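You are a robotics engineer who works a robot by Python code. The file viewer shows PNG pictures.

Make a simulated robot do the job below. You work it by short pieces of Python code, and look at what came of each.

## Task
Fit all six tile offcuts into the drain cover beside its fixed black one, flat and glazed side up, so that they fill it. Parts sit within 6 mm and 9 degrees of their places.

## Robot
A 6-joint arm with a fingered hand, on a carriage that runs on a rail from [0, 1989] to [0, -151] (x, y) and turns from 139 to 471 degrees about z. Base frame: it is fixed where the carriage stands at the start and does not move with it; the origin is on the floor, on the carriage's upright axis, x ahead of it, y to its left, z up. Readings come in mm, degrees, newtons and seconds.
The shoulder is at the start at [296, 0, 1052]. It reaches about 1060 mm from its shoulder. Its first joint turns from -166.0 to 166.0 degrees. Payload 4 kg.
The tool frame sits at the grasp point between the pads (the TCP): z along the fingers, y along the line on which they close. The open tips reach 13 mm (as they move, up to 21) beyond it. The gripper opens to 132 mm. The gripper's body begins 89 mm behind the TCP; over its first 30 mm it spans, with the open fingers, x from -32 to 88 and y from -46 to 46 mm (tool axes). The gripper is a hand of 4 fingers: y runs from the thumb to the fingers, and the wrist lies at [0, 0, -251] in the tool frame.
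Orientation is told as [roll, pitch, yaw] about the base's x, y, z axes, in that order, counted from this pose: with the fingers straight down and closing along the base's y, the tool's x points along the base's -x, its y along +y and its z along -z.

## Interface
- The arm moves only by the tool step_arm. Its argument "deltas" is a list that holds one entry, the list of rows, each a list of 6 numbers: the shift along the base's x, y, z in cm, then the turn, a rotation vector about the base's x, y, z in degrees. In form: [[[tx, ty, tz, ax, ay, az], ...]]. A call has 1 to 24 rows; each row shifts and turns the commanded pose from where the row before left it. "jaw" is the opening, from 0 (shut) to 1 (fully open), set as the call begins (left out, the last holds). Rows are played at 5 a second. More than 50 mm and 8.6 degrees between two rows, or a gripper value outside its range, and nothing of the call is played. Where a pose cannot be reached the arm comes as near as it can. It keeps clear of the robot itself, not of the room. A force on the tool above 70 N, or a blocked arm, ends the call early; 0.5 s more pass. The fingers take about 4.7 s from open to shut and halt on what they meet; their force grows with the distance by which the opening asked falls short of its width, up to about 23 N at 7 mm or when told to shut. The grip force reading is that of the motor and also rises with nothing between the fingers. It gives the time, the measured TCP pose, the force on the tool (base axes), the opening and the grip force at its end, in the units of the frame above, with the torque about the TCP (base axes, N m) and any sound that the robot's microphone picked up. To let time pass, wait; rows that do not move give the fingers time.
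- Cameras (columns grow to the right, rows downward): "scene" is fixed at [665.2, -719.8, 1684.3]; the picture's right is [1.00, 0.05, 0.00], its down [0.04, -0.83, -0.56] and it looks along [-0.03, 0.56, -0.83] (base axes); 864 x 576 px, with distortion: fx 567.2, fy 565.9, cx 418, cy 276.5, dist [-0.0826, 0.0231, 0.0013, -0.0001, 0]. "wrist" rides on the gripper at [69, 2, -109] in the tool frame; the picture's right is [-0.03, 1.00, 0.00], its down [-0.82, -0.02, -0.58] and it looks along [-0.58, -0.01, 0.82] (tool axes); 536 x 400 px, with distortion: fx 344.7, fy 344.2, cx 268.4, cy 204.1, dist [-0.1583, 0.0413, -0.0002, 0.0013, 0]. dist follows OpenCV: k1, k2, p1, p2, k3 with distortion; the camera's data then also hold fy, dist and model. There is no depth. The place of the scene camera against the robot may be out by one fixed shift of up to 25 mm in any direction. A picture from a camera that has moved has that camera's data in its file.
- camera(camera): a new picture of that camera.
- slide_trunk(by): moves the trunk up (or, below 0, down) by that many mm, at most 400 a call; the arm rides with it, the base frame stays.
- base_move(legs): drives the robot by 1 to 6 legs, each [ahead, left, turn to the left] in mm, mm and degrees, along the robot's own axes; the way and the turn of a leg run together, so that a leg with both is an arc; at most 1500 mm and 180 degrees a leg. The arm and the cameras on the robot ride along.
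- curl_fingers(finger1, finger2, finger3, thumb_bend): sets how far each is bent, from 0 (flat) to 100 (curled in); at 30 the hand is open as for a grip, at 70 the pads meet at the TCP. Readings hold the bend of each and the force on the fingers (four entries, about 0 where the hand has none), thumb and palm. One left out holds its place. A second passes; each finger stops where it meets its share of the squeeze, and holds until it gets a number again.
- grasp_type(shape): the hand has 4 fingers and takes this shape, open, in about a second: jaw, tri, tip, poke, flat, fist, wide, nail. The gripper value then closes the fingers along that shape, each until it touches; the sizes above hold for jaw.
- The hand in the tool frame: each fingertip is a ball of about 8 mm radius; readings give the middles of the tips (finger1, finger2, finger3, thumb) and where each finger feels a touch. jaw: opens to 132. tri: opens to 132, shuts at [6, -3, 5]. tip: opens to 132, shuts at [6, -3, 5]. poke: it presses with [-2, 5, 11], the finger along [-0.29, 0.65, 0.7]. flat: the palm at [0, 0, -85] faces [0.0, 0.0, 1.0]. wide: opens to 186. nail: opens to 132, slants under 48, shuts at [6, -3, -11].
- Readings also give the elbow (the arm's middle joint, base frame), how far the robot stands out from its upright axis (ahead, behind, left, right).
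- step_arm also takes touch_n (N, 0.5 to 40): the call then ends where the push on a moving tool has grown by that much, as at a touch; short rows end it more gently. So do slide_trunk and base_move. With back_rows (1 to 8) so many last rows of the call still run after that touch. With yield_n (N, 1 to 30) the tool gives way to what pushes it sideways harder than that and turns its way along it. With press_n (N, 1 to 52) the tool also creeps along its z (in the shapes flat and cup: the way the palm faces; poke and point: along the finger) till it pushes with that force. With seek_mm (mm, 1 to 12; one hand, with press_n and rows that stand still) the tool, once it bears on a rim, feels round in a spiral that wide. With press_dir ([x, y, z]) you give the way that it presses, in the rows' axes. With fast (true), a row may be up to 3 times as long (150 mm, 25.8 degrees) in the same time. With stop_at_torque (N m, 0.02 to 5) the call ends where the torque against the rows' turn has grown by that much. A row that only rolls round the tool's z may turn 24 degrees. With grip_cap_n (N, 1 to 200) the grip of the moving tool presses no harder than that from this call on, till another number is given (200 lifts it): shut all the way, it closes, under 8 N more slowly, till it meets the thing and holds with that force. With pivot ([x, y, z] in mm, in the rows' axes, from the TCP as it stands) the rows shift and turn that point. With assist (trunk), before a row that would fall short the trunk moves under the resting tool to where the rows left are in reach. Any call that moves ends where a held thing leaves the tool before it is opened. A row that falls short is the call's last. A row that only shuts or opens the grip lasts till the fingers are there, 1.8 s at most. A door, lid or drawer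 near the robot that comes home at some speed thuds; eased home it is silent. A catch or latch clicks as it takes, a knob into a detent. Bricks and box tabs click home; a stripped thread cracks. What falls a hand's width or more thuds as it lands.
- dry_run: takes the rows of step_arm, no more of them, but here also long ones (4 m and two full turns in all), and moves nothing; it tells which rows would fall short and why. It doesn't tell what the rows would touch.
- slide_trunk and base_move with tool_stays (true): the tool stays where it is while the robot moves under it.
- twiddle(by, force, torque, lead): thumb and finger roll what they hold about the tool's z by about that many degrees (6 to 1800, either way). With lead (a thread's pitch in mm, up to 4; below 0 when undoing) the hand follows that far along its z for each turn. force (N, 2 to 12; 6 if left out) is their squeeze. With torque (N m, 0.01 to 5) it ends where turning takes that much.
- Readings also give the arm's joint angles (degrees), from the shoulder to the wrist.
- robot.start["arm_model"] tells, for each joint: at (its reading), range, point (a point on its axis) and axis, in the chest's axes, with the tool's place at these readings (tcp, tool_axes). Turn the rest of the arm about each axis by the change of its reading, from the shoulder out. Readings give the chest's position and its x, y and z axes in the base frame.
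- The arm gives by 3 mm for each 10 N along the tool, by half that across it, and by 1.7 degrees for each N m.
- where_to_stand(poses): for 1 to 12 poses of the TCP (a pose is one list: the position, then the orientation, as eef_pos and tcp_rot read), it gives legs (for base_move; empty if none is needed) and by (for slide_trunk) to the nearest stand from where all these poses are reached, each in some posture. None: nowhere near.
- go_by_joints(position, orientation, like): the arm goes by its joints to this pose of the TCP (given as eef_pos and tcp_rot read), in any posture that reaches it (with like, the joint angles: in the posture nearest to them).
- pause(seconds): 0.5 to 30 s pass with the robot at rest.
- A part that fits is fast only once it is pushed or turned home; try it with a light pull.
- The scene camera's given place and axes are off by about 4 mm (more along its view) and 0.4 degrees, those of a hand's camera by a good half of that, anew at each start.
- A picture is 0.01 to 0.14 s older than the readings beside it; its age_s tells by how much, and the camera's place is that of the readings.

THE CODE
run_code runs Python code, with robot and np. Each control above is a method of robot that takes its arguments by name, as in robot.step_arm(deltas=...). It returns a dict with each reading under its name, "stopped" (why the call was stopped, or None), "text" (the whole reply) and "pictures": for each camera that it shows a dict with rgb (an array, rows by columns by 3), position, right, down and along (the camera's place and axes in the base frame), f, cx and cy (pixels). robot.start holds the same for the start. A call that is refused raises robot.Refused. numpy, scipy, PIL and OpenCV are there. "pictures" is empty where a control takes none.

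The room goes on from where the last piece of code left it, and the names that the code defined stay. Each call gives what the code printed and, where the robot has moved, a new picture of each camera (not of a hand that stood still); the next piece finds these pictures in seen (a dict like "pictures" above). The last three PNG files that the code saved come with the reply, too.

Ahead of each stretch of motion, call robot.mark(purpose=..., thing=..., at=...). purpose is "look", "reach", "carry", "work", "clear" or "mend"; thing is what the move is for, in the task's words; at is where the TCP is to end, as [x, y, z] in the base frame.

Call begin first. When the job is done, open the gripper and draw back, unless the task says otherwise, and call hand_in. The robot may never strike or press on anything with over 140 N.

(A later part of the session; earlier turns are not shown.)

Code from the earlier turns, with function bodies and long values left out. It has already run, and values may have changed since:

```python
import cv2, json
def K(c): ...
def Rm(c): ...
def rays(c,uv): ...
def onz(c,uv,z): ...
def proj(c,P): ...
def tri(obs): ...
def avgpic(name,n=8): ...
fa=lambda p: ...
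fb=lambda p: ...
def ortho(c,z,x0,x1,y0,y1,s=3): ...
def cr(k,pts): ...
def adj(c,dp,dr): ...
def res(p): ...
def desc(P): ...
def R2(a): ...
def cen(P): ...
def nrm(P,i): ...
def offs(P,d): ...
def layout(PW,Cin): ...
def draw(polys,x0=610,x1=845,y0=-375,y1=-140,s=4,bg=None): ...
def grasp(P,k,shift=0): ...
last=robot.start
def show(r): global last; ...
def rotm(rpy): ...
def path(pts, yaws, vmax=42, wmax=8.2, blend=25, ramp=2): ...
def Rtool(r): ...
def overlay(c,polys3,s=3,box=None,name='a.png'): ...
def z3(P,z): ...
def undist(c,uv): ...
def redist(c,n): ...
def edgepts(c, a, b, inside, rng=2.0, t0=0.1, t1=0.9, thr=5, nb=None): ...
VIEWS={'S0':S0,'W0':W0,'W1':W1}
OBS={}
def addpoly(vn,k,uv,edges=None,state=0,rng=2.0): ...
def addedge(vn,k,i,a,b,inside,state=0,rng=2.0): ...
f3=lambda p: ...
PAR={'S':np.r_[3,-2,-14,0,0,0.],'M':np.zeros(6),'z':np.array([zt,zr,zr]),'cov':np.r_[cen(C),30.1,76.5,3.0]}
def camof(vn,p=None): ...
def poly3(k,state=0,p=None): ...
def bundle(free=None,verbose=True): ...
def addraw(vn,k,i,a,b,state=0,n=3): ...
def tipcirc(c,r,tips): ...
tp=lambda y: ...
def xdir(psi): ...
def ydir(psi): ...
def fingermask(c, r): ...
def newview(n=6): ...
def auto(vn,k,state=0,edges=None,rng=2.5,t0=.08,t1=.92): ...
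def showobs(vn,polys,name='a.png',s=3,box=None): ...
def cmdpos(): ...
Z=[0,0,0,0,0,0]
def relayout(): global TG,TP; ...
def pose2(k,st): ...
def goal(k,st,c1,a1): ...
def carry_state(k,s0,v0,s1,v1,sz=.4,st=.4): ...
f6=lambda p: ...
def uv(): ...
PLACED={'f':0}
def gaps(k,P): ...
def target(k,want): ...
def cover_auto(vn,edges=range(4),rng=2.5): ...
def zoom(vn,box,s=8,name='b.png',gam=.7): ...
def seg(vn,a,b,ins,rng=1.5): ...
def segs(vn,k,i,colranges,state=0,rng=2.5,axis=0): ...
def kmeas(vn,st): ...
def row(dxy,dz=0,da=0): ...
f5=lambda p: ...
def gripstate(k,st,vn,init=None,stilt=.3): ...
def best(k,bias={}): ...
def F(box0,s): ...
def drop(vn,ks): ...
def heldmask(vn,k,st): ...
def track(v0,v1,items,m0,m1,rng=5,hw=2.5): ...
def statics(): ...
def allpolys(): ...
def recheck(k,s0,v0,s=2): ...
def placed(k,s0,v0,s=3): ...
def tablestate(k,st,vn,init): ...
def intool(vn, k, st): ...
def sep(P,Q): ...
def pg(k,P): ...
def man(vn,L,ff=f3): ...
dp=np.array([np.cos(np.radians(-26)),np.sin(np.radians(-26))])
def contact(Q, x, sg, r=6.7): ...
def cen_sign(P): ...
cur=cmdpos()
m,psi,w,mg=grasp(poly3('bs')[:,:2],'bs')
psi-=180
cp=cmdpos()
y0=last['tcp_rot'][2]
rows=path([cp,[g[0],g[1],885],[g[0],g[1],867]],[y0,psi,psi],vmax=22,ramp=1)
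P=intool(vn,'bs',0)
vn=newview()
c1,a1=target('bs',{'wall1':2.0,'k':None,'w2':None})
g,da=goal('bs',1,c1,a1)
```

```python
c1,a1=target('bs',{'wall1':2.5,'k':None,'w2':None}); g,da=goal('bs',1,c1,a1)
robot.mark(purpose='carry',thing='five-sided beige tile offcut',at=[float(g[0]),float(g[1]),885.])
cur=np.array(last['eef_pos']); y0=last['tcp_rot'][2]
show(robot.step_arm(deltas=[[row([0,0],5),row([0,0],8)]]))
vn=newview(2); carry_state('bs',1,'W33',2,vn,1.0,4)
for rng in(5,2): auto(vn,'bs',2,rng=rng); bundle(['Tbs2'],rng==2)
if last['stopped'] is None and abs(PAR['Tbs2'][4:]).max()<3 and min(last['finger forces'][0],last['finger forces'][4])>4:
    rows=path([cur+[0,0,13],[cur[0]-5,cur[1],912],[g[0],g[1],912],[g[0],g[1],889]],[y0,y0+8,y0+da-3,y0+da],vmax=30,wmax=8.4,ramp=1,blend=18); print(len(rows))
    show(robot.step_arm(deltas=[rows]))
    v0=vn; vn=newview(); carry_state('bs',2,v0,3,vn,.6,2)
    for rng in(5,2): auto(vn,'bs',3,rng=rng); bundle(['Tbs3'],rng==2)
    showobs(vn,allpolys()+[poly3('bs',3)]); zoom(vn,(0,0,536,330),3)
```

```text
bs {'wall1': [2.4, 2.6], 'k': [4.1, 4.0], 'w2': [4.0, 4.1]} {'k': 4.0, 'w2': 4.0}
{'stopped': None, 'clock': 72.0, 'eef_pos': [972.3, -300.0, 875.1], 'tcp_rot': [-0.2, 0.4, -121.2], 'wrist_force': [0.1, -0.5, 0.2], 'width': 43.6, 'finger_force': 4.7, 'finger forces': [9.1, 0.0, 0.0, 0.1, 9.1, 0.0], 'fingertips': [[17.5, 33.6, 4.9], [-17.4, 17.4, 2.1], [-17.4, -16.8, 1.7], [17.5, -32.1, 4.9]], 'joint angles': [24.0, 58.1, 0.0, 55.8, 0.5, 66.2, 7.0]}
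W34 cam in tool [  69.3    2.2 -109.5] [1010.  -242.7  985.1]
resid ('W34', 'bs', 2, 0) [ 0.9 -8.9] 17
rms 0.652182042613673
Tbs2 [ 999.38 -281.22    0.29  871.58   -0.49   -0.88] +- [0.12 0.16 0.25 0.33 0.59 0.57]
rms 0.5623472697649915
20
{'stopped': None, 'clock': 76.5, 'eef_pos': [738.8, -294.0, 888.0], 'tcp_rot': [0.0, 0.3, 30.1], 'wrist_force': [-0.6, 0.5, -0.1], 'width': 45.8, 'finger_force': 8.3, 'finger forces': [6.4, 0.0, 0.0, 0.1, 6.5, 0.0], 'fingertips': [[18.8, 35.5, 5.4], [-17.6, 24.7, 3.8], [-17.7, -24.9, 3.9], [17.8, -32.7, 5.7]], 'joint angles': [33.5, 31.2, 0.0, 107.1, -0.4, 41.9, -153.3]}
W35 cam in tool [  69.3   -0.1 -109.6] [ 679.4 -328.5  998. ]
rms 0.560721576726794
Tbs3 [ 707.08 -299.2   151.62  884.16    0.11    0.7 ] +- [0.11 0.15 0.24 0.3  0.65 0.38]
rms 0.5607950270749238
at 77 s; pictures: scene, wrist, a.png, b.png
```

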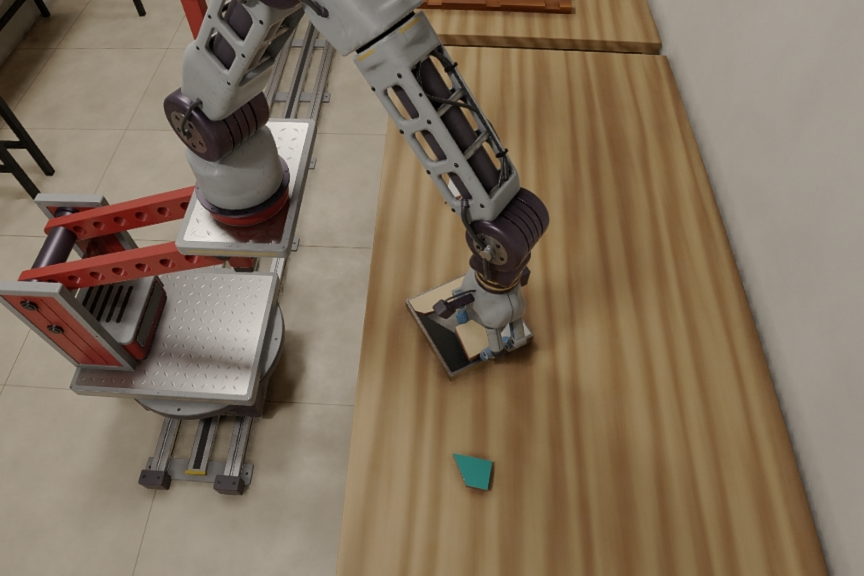

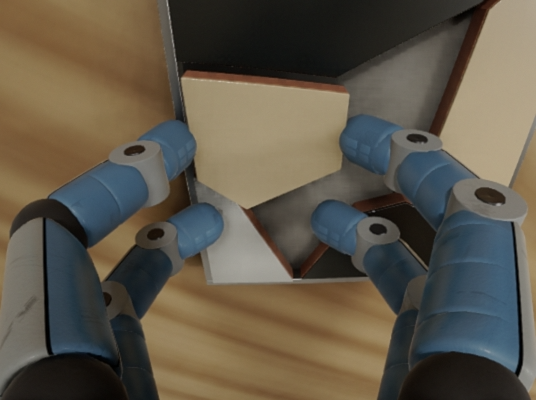

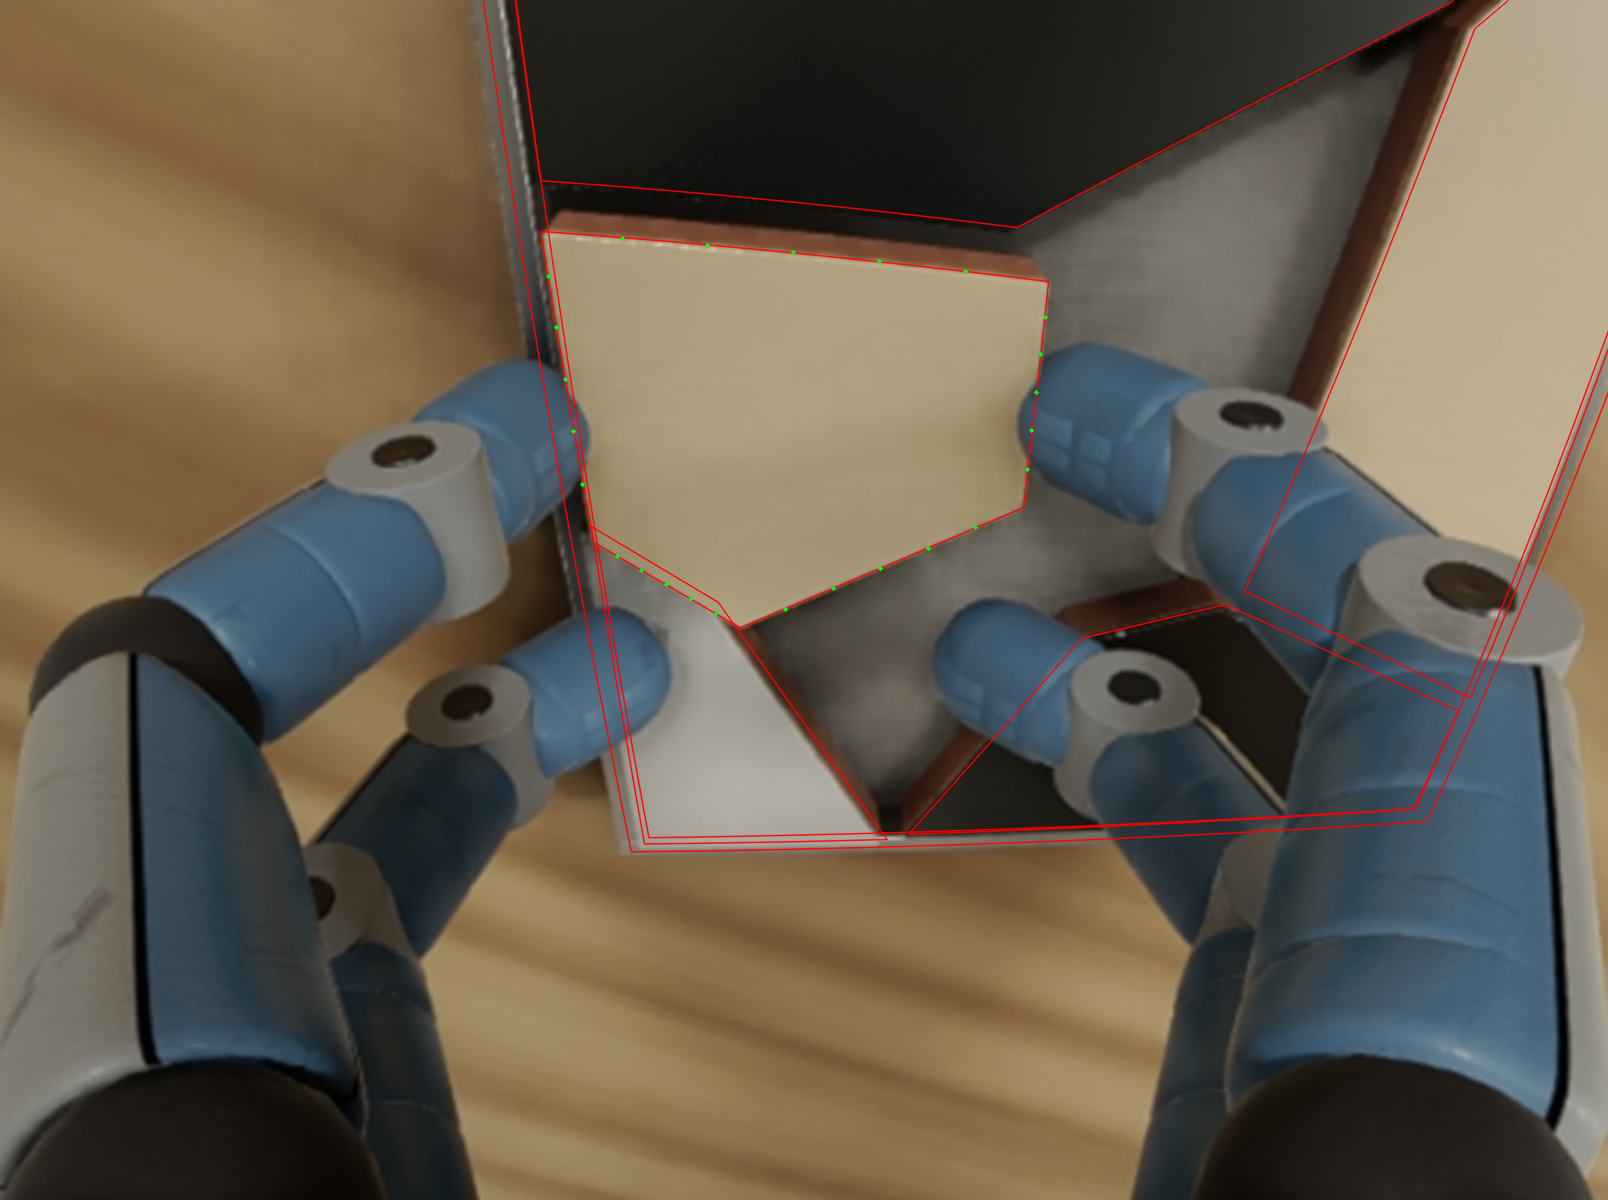

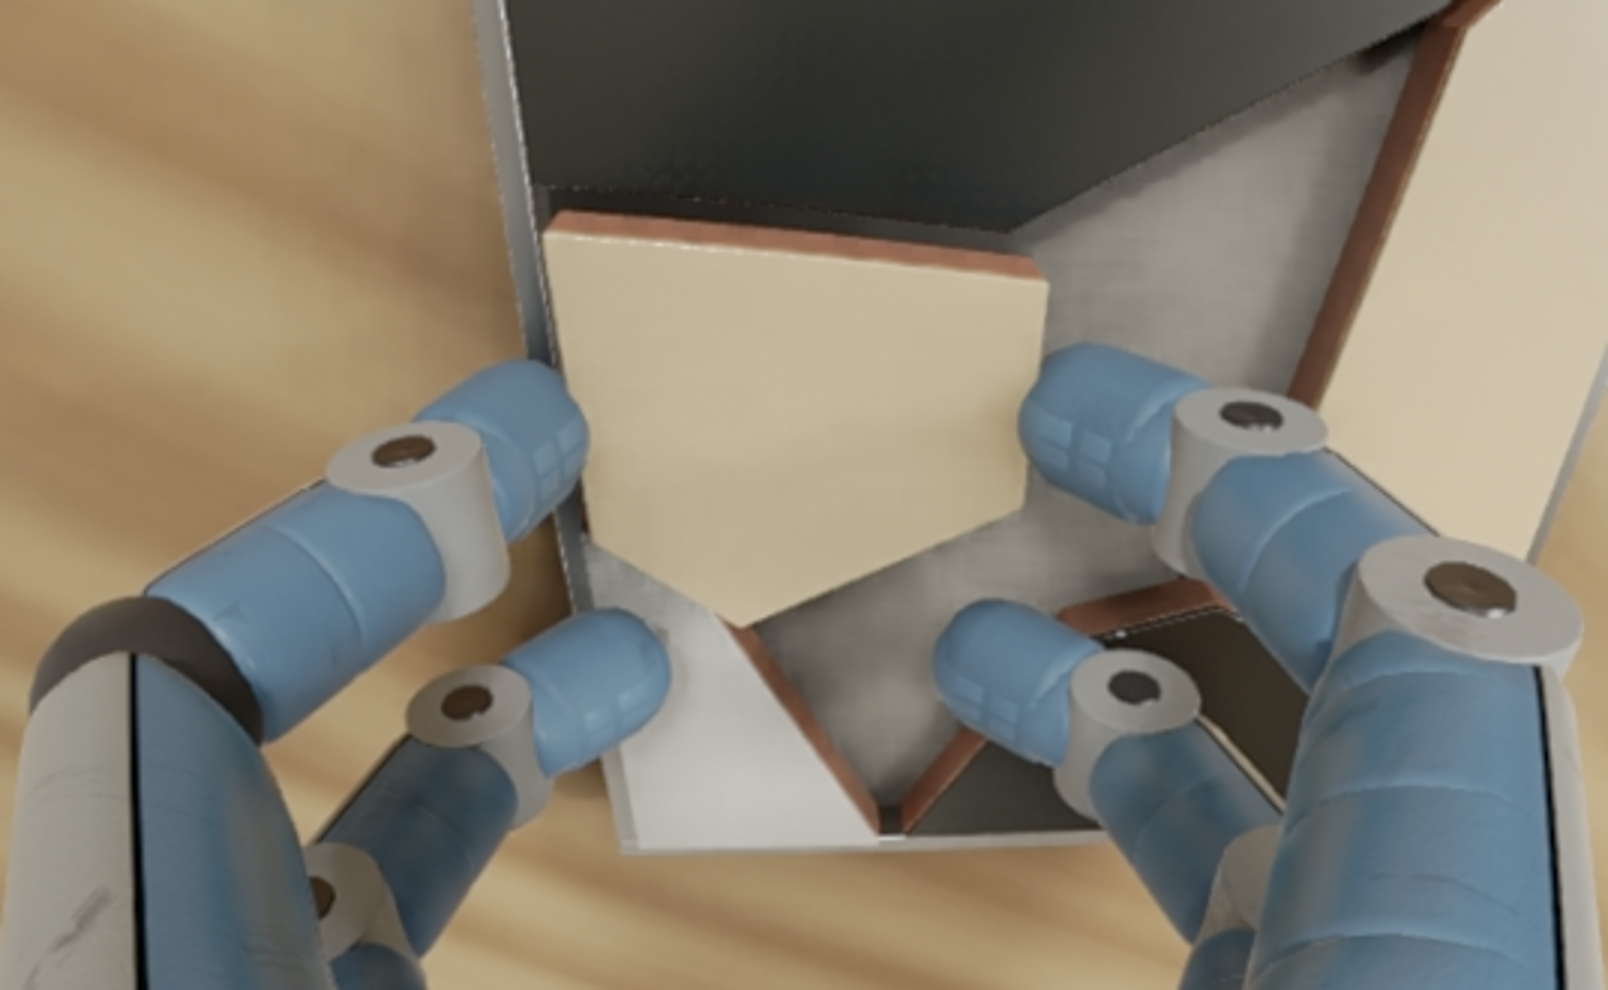

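```python
man('W35',[('co',1,(471,0),(621,855),20),('co',2,(621,855),(1105,842),20),('k',1,(533,185),(1010,233),20),('k',2,(1010,233),(1449,7),20),('bl',2,(1467,30),(1314,410),10),('bl',1,(1503,0),(1467,30),3),('w2',2,(720,620),(879,838),10),('f',2,(904,834),(985,742),8),('f',1,(1093,637),(1218,605),8),('f',3,(904,835),(1098,829),8)])
bundle(verbose=False); print(PAR['z'],PAR['cov'],PAR['M'],PAR['VW35'],PAR['Tbs3']); pg('bs',poly3('bs',3)); relayout()
c1,a1=target('bs',{'wall1':2.2,'k':None,'w2':None}); g,da=goal('bs',3,c1,a1); print(g-last['eef_pos'][:2],da)
showobs('W35',allpolys()+[poly3('bs',3)],s=2)
```

```text
resid ('W10', 'k', 8, 2) [-2.7  0.1] 30
rms 0.5767730373632792
[860.29218365 870.49275115 872.21482205] [ 715.68991504 -261.81418275   30.41991705   75.26000865    3.76117875] [ 0.28857532 -1.66067531 -1.97454946 -0.06896839  0.13083988  0.06761376] [-0.5659446   0.20540532 -0.3066349   0.12503655  0.04225745  0.12033568] [ 706.28086328 -298.78215407  151.73053212  883.93000796    0.18451357    0.74970182]
bs {'wall1': [3.7, 4.1], 'k': [2.0, 2.3], 'w2': [6.2, 6.3]} {'k': 2.0, 'w2': 6.2}
gaps [1.77 1.73] rms 0.21
bs {'wall1': [2.1, 2.3], 'k': [4.0, 3.9], 'w2': [3.9, 3.9]} {'k': 3.9, 'w2': 3.9}
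[ 2.3171596  -0.80756682] -0.39047500964048254
at 77 s; pictures: a.png
```

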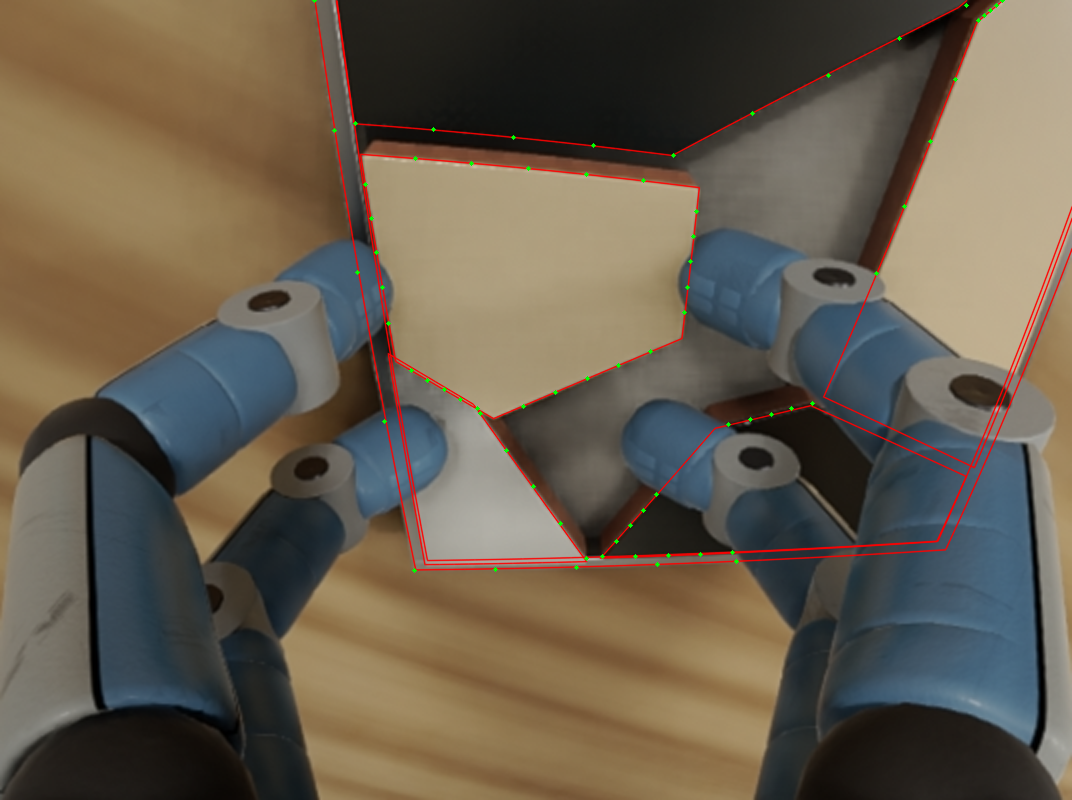

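```python
show(robot.step_arm(deltas=[[row([.7,-.4],-1.8,-.3),row([.3,-.2],-1.2),row([0,0],-.6)]]))
vn=recheck('bs',3,'W35',2)
if min(min(v) for v in gaps('bs',poly3('bs',4)).values())>1.0:
    robot.mark(purpose='clear',thing='five-sided beige tile offcut',at=last['eef_pos'])
    show(robot.step_arm(deltas=[[Z]],jaw=64/132))
    vn=placed('bs',4,vn)
```

```text
{'stopped': None, 'clock': 77.6, 'eef_pos': [741.4, -295.5, 885.5], 'tcp_rot': [0.0, 0.3, 29.9], 'wrist_force': [0.4, 0.8, -0.8], 'width': 44.3, 'finger_force': 4.8, 'finger forces': [8.3, 0.1, 0.0, 0.0, 8.4, 0.0], 'fingertips': [[18.1, 33.8, 5.6], [-18.2, 20.2, 2.5], [-18.0, -20.5, 3.1], [18.4, -32.6, 4.5]], 'joint angles': [33.4, 31.5, 0.0, 107.1, -0.4, 41.6, -153.0]}
W36 cam in tool [  70.7    2.9 -111. ] [ 679.2 -327.9  996.9]
resid ('W10', 'k', 8, 2) [-2.7  0.1] 30
rms 0.572154329133901
VW36 [ 0.56  0.46 -1.36  0.03 -0.06  0.16] +- [0.23 0.22 0.16 0.09 0.06 0.06]
Tbs4 [ 707.43 -298.29  151.47  881.67   -0.2     0.34] +- [0.16 0.13 0.22 0.26 0.37 0.29]
resid ('W10', 'k', 8, 2) [-2.7  0.1] 30
rms 0.573225784495873
bs {'wall1': [3.6, 3.8], 'k': [3.3, 3.3], 'w2': [5.2, 5.2]} {'k': 3.3, 'w2': 5.2}
{'stopped': None, 'clock': 79.0, 'eef_pos': [741.3, -295.4, 885.6], 'tcp_rot': [0.0, 0.3, 29.9], 'wrist_force': [-0.2, -1.1, 1.3], 'width': 63.7, 'finger_force': 0.0, 'finger forces': [0.0, 0.1, 0.0, 0.0, 0.0, 0.0], 'fingertips': [[18.3, 41.1, 4.7], [-17.3, 38.7, 5.0], [-18.5, -39.2, 4.8], [17.5, -40.4, 5.0]], 'joint angles': [33.4, 31.5, 0.0, 107.0, -0.4, 41.7, -153.0]}
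W37 cam in tool [  70.6    2.8 -111.1] [ 679.2 -327.9  997.1]
resid ('W10', 'k', 8, 2) [-2.7  0.1] 30
rms 0.569911079893504
resid ('W10', 'k', 8, 2) [-2.7  0.1] 30
resid ('W37', 'w2', 10, 0) [-4.5  1.1] 18
rms 0.5917389660519148
resid ('W10', 'k', 8, 2) [-2.7  0.1] 30
resid ('W37', 'w2', 10, 0) [-4.6  1. ] 18
rms 0.5909514743093112
VW37 [ 0.48  0.4  -1.36  0.05 -0.05  0.08] +- [0.22 0.2  0.15 0.08 0.06 0.06]
Tbs5 [ 706.55 -297.9   151.41] +- [0.11 0.1  0.2 ]
resid ('W10', 'k', 8, 2) [-2.7  0.1] 30
resid ('W37', 'w2', 10, 0) [-4.6  1. ] 18
rms 0.5908333124535632
bs {'wall1': [4.4, 4.6], 'k': [2.7, 2.6], 'w2': [6.1, 6.1]} {'k': 2.6, 'w2': 6.1}
at 79 s; pictures: scene, wrist, a.png, b.png
```

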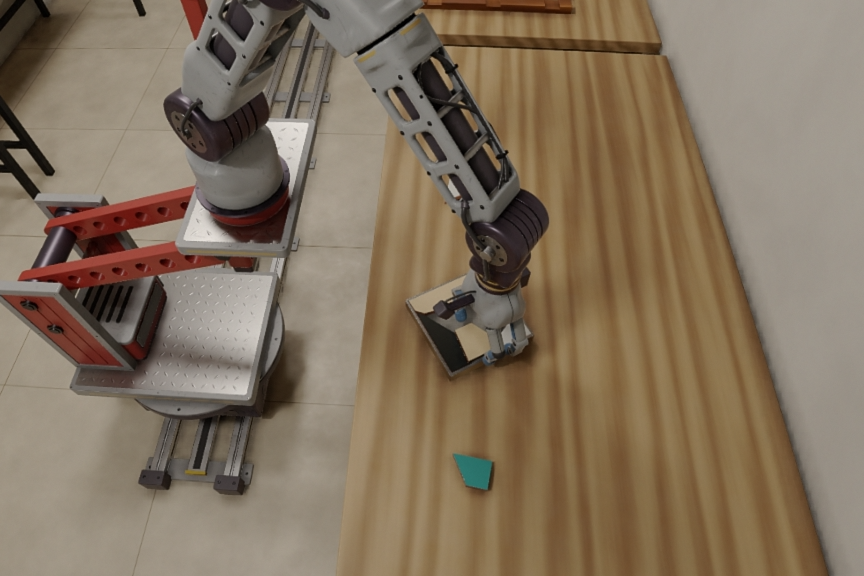

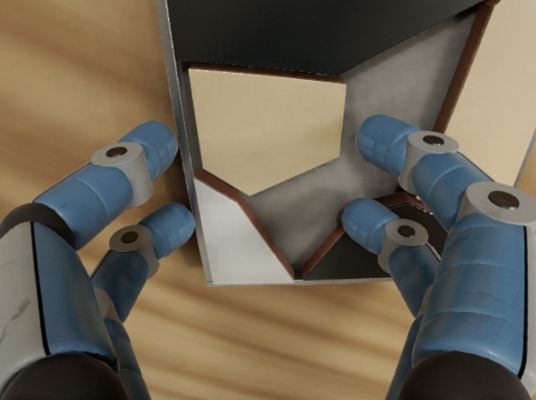

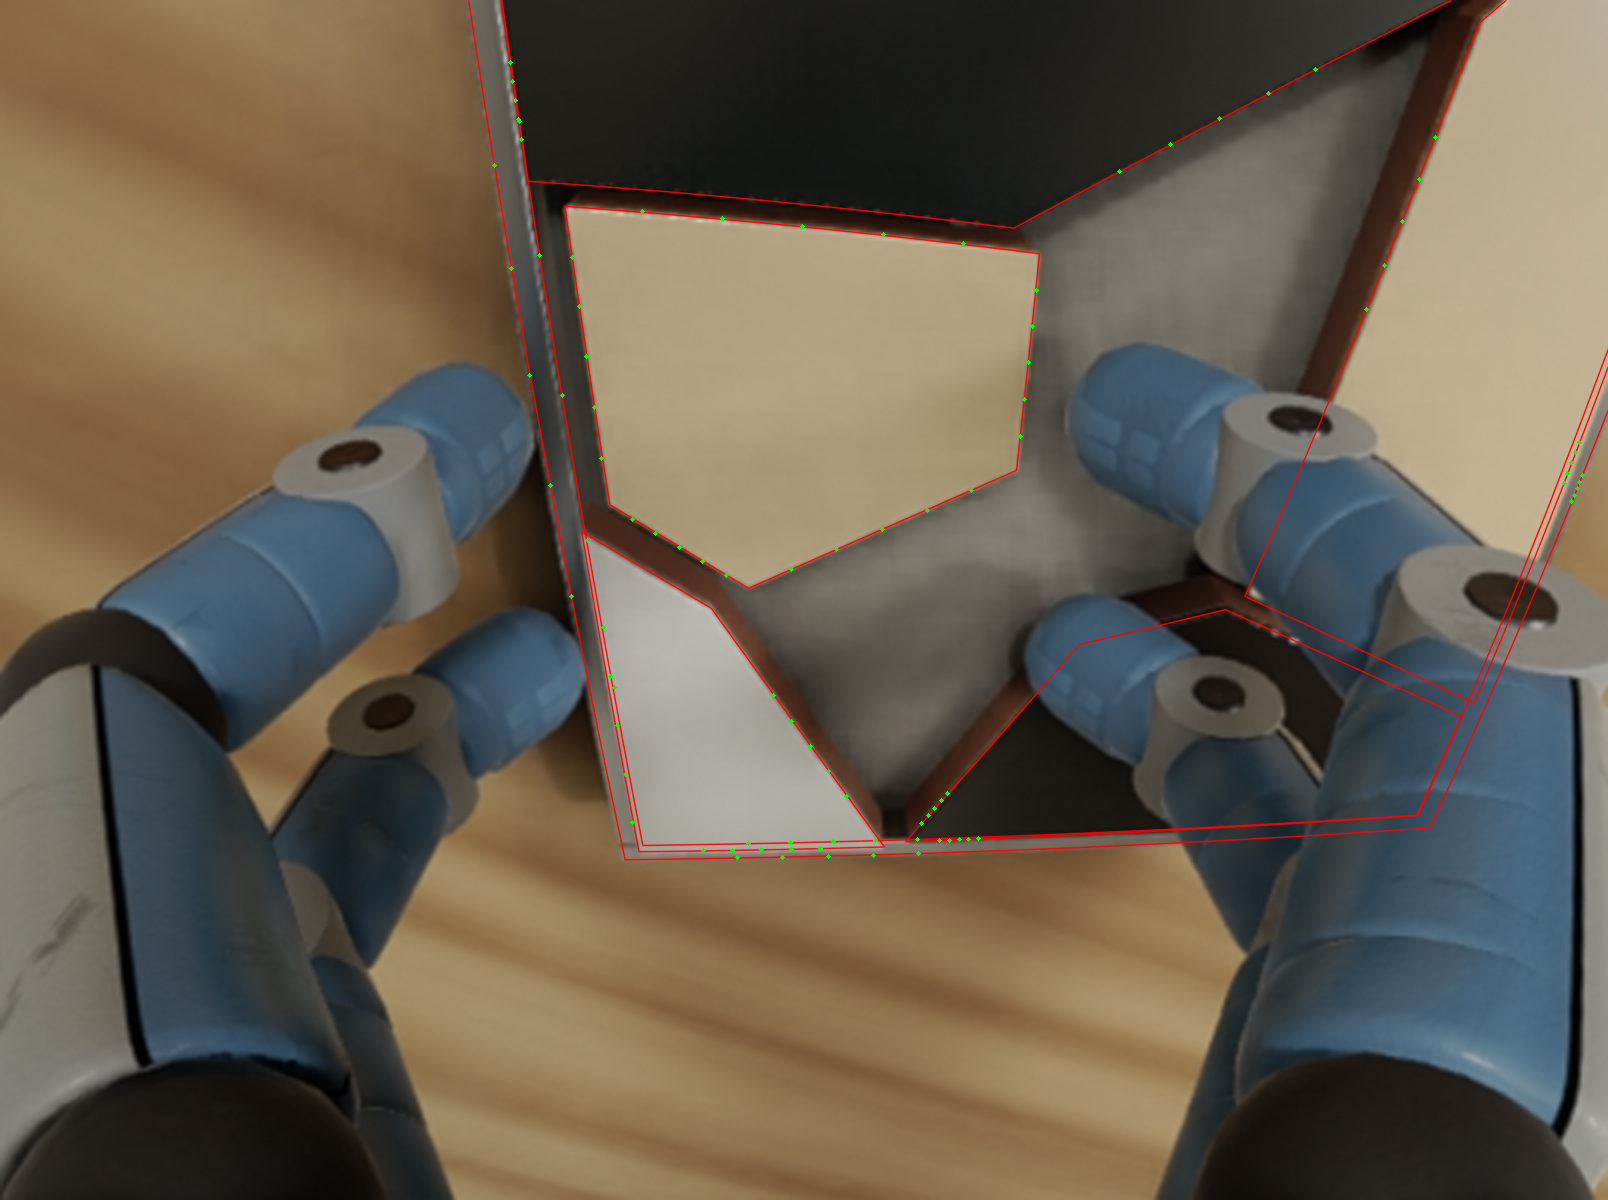

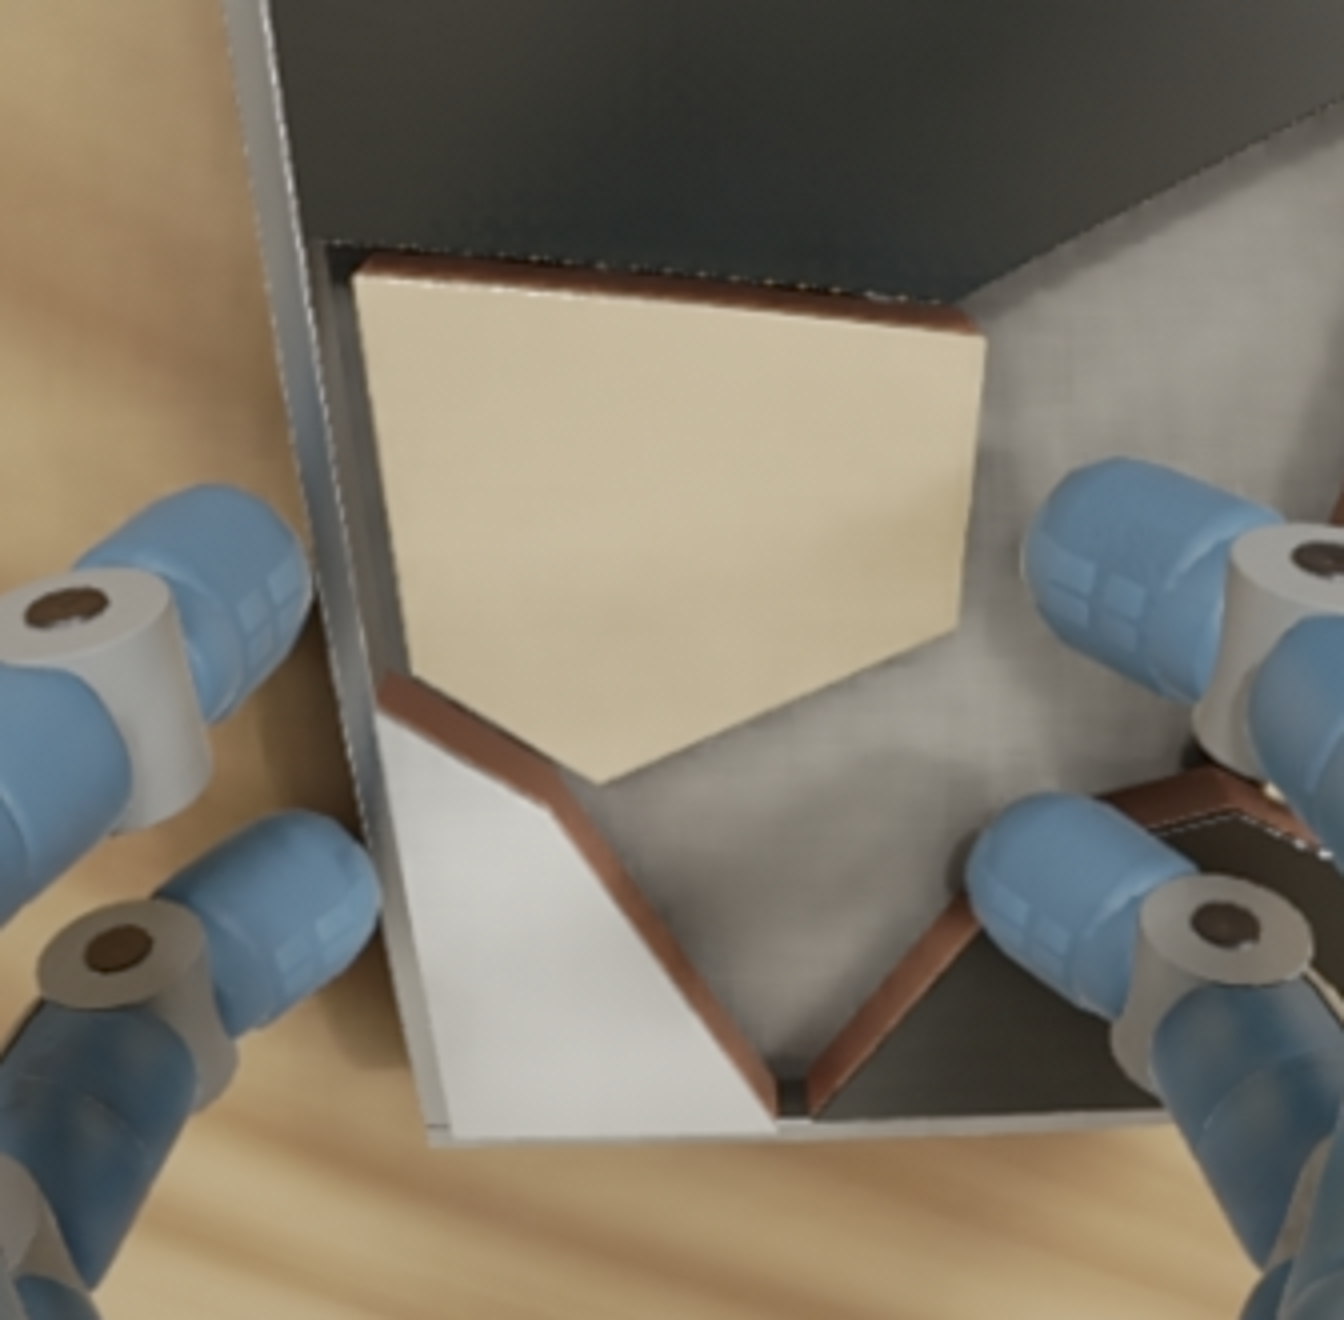

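```python
OBS.pop(('W37','w2',10,0),None); OBS.pop(('W10','k',8,2),None)
def toolpose(vn):
    Ws=[v for n,v in VIEWS.items() if n[0]=='W']
    pc=np.mean([Rtool(v['r']).T@(v['position']-v['r']['eef_pos']) for v in Ws],0); A=np.mean([Rm(v)@Rtool(v['r']) for v in Ws],0)
    c=adj(VIEWS[vn],PAR['V'+vn][:3],PAR['V'+vn][3:]); R=Rm(c).T@A
    return c['position']-R@pc,np.degrees(np.arctan2(-R[1,0],-R[0,0]))
def pdist(P,q): return -cv2.pointPolygonTest(P[:,:2].astype(np.float32),(float(q[0]),float(q[1])),True)
def tipclear(p,psi,half):
    for nm,(x,y) in zip(('f1','f2','f3','th'),((18,half),(-18,half),(-18,-half),(18,-half))):
        q=p[:2]+x*xdir(psi)+y*ydir(psi); d={k:round(pdist(poly3(k,s),q),1) for k,s in PLACED.items()}; d['rim']=round(max(pdist(poly3('co'),q),-pdist(poly3('ci'),q)),1)
        print('  ',nm,{k:v for k,v in d.items() if v<16})
tp,ps=toolpose('W37'); print(tp,ps,cmdpos()); U_,V_=uv()
for d in(0*U_,-3*U_-3*V_,-4*U_-5*V_,-4*U_-10*V_): print(d); tipclear(tp[:2]+d,ps,40)
```

```text
[ 739.62681763 -294.71360494  886.26280584] 29.988754091902052 [ 740.79705221 -295.28062078  884.87493317]
[0. 0.]
   f1 {'bs': 10.8}
   f2 {'f': 5.5}
   f3 {'w2': 9.0, 'rim': 5.4}
   th {'bs': 13.4, 'rim': 5.1}
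[-1.06801245 -4.10601381]
   f1 {'bs': 7.7}
   f2 {'f': 9.4}
   f3 {'w2': 12.0, 'rim': 8.4}
   th {'rim': 8.1}
[-0.91768305 -6.33702279]
   f1 {'bs': 5.7}
   f2 {'f': 11.3}
   f3 {'w2': 14.0, 'rim': 10.4}
   th {'rim': 10.1}
[  1.61398475 -10.64871134]
   f1 {'bs': 0.7}
   f2 {'f': 14.7}
   f3 {'rim': 15.4}
   th {'rim': 15.1}
at 79 s; pictures: scene, wrist
```

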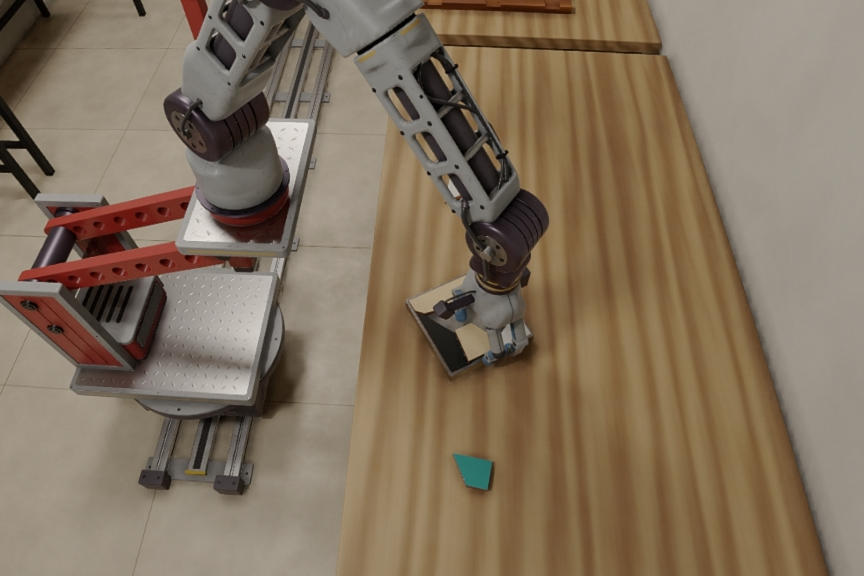

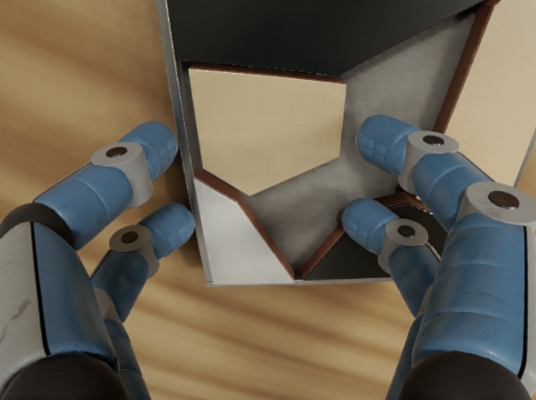

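```python
p=np.array(last['eef_pos'])
robot.mark(purpose='work',thing='five-sided beige tile offcut',at=np.r_[p[:2]-10*V_,p[2]-5].tolist())
rows=[row(-1*U_-1.5*V_,-2.3),row(-1.0*V_,-2.5)]+[row(-1.5*V_+.1*U_)]*2+[row(-1.0*V_+.1*U_)]*6
show(robot.step_arm(deltas=[rows],touch_n=2))
def placed(k,s0,v0,s=3,d=(0,0)):
    vn=newview(); nm='T%s%d'%(k,s0+1); PAR[nm]=PAR['T%s%d'%(k,s0)][:3]+np.r_[d,0]
    for rng in(6,2):
        track(v0,vn,[i for i in statics() if i[0]!=k],heldmask(v0,k,s0),heldmask(vn,k,s0+1),rng); bundle(['V'+vn],False)
    for rng in(5,2):
        auto(vn,k,s0+1,rng=rng); bundle(['V'+vn,nm],rng==2)
    pg(k,poly3(k,s0+1)); PLACED[k]=s0+1; showobs(vn,allpolys(),s=s); zoom(vn,(100,0,436,330),4); return vn
vn=placed('bs',5,'W37',2,-4.3*V_)
print(best('t')); print(best('w1'))
```

```text
{'stopped': "stopped in row 10: the force on the tool changed by as much as was asked; the commanded pose now lies on the row's line, as far along as the tool got", 'clock': 81.5, 'eef_pos': [744.6, -303.4, 879.9], 'tcp_rot': [0.1, 0.3, 29.9], 'wrist_force': [-0.8, 1.2, 1.5], 'width': 63.7, 'finger_force': 0.1, 'finger forces': [1.4, 0.0, 0.0, 0.1, 0.0, 0.0], 'fingertips': [[18.4, 39.7, 5.0], [-18.5, 39.5, 4.6], [-18.5, -39.2, 4.8], [17.5, -40.4, 5.0]], 'joint angles': [34.0, 32.8, 0.0, 105.6, -0.4, 41.8, -153.6]}
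W38 cam in tool [  69.8    2.3 -109.8] [ 683.6 -336.1  990.1]
rms 0.558868205196504
rms 0.5588423241548683
rms 0.5564696494298471
VW38 [-0.44 -0.35 -0.37  0.01 -0.01  0.05] +- [0.21 0.21 0.15 0.09 0.06 0.05]
Tbs6 [ 709.17 -301.8   151.29] +- [0.11 0.1  0.19]
rms 0.5565273766813273
bs {'wall1': [-0.2, -0.2], 'k': [3.6, 3.5], 'w2': [3.0, 3.0]} {'k': 3.5, 'w2': 3.0}
t {'bs': [3.3, 2.6], 'w2': [3.5, 2.6], 'f': [2.6, 2.7]} {'f': 2.6, 'w2': 2.6, 'bs': 2.6}
(array([ 754.48704521, -268.35315717]), np.float64(-114.56053382000181))
w1 {'bl': [3.3, 2.6], 'k': [2.6, 2.6], 'bs': [2.9, 3.8], 'f': [2.6, 3.4]} {'f': 2.6, 'k': 2.6, 'bl': 2.6, 'bs': 2.9}
(array([ 696.93936751, -260.8105933 ]), np.float64(-61.47727682818786))
at 81 s; pictures: scene, wrist, a.png, b.png
```

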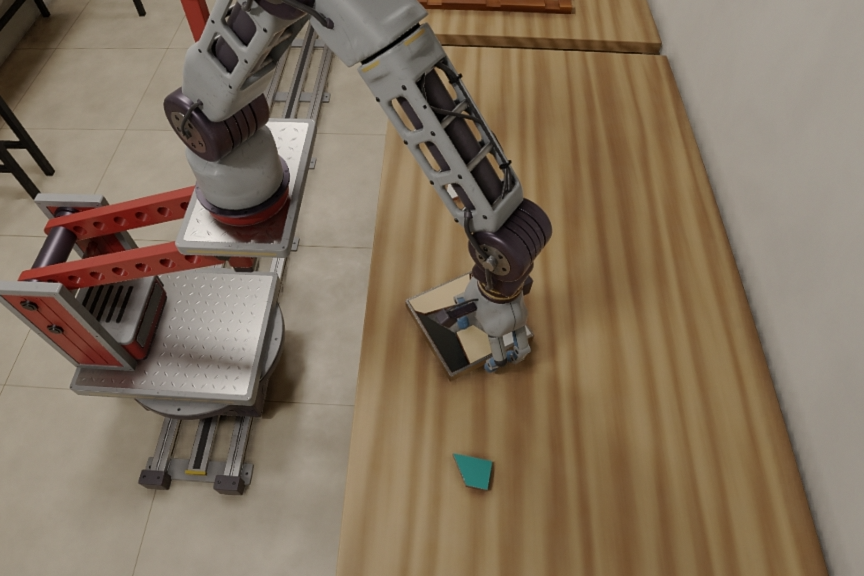

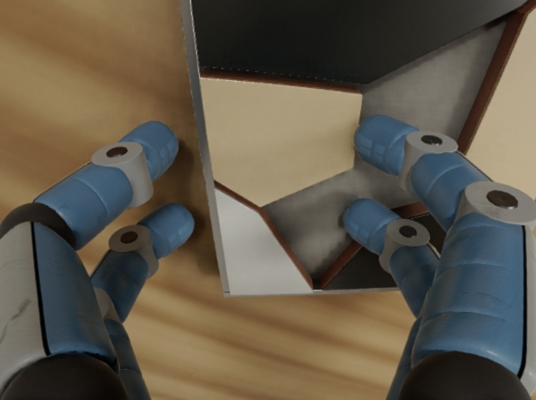

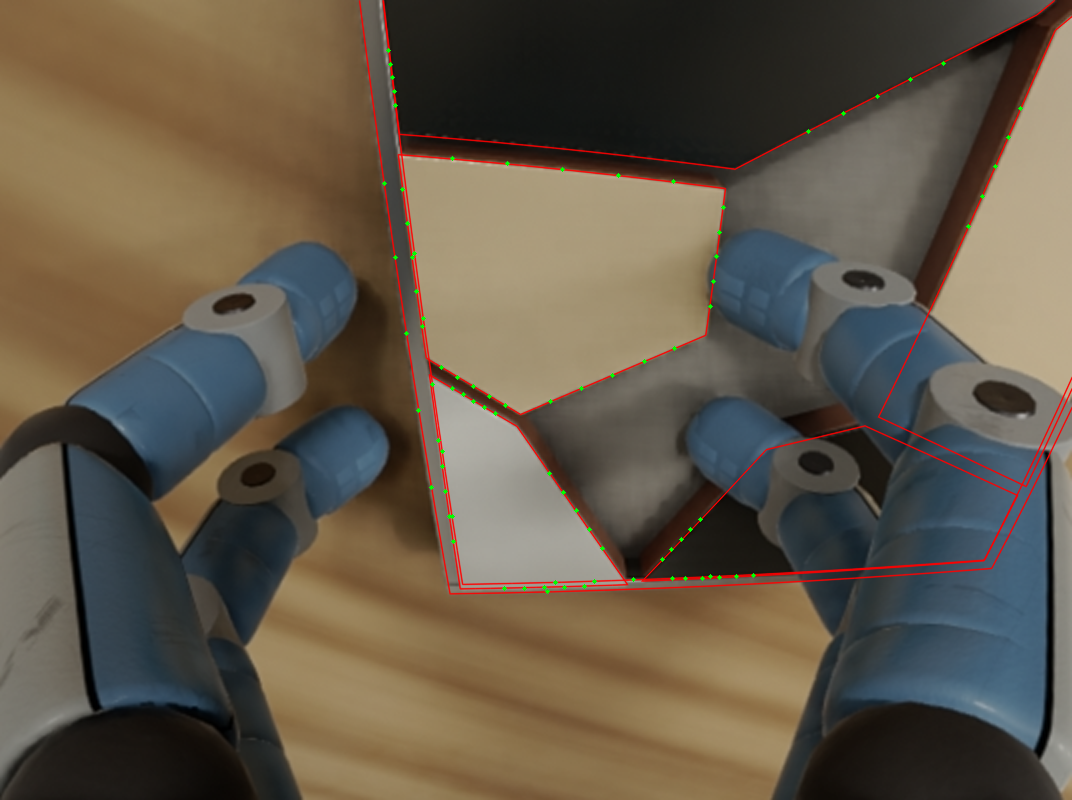

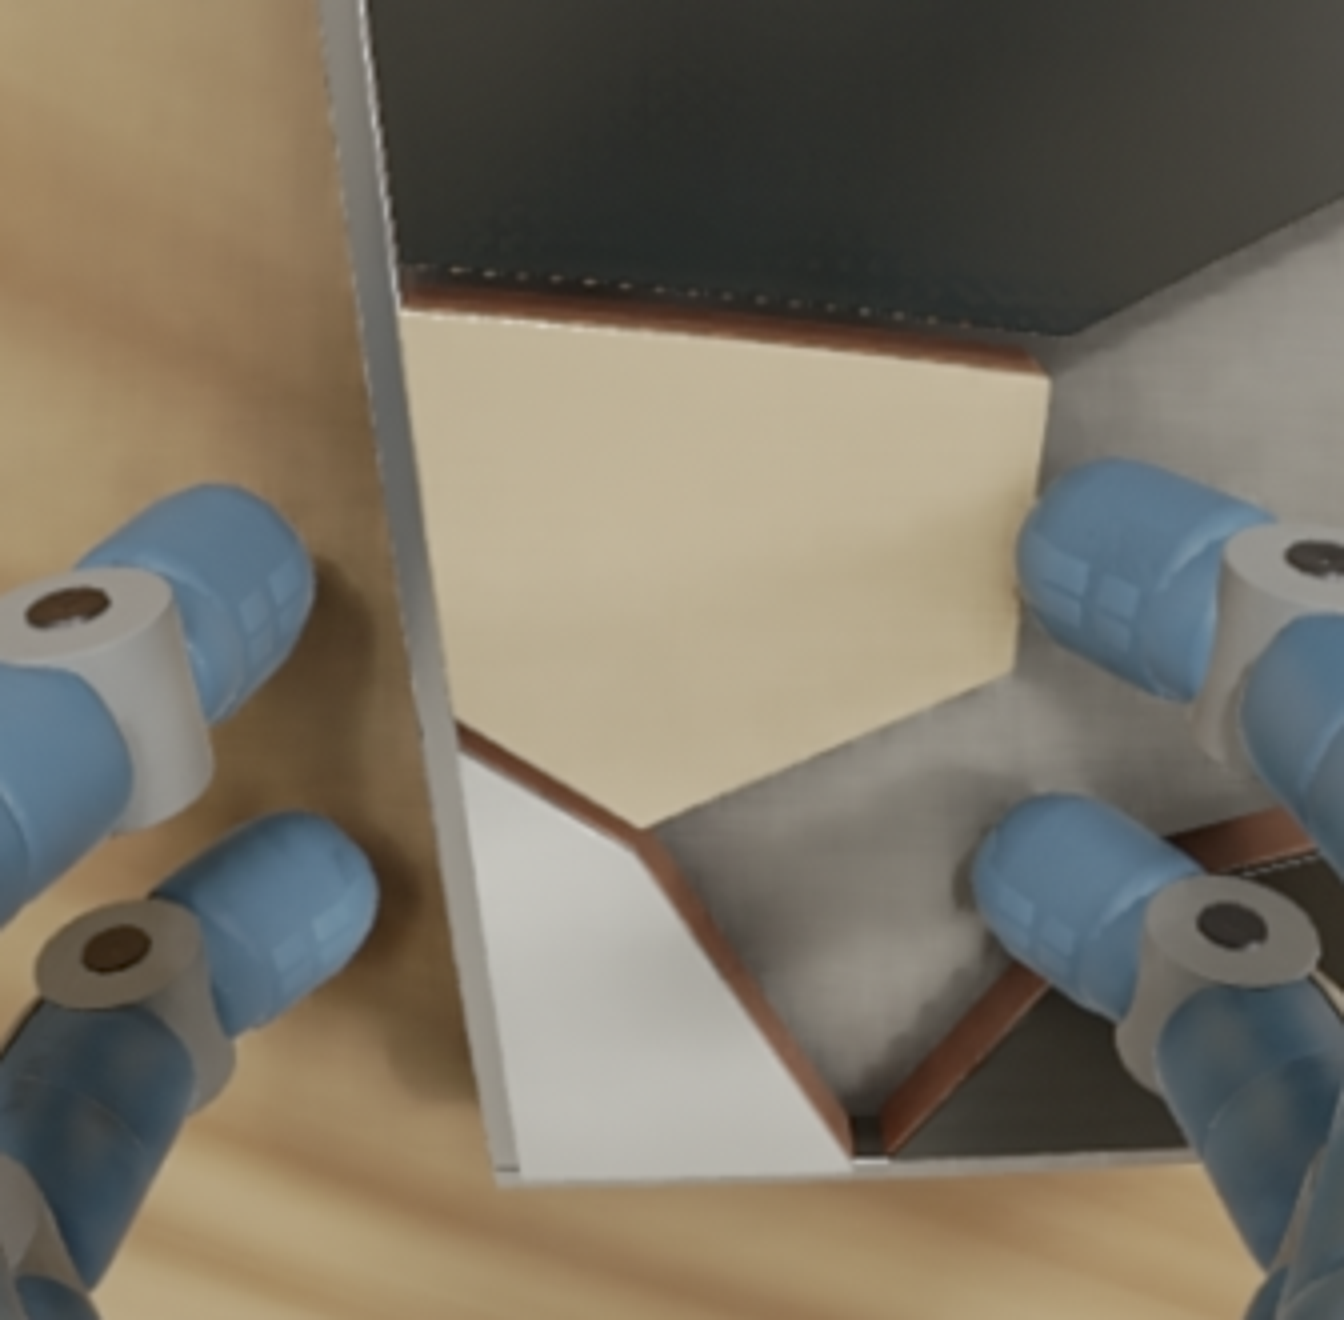

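```python
m,psi,w,mg=grasp(poly3('t')[:,:2],'t'); g=m-18*xdir(psi)
robot.mark(purpose='reach',thing='teal tile offcut',at=[float(g[0]),float(g[1]),864.])
cur=cmdpos(); y0=last['tcp_rot'][2]
rows=[row(1.2*V_,1)]+path([cur+np.r_[1.2*V_,1],cur+np.r_[1.5*V_,34],[g[0],g[1],908]],[y0,y0,psi],ramp=1,blend=16)
rows[3][4]=-.25
show(robot.step_arm(deltas=[rows],jaw=54/132))
vn=newview(); auto(vn,'t',rng=8); bundle(['V'+vn]); print(desc(poly3('t')[:,:2]))
showobs(vn,[poly3('t')],s=2)
```

```text
{'stopped': None, 'clock': 83.4, 'eef_pos': [743.7, -508.2, 908.3], 'tcp_rot': [-0.1, 0.3, -9.3], 'wrist_force': [0.4, -0.4, 0.2], 'width': 53.5, 'finger_force': 0.1, 'finger forces': [0.0, 0.0, 0.0, 0.1, 0.0, 0.0], 'fingertips': [[17.5, 35.2, 4.9], [-18.3, 35.3, 4.6], [-18.0, -35.7, 4.5], [18.1, -34.5, 4.5]], 'joint angles': [48.5, 46.1, 0.0, 74.4, -0.3, 59.6, -129.0]}
W39 cam in tool [  69.     1.6 -109.9] [ 676.5 -495.4 1018.6]
VW39 [-0.26  0.55 -0.39  0.08  0.05  0.07] +- [0.33 0.33 0.42 0.11 0.1  0.12]
resid ('W39', 't', 0, 0) [-4.4  2.1] 53
rms 0.5822088132551386
L [48.5 28.7 40.1 56.3] dir [-65.8  -8.9  79.6 170.5] ang [ 56.3 123.1  91.5  89. ] A 1713
at 83 s; pictures: scene, wrist, a.png
```

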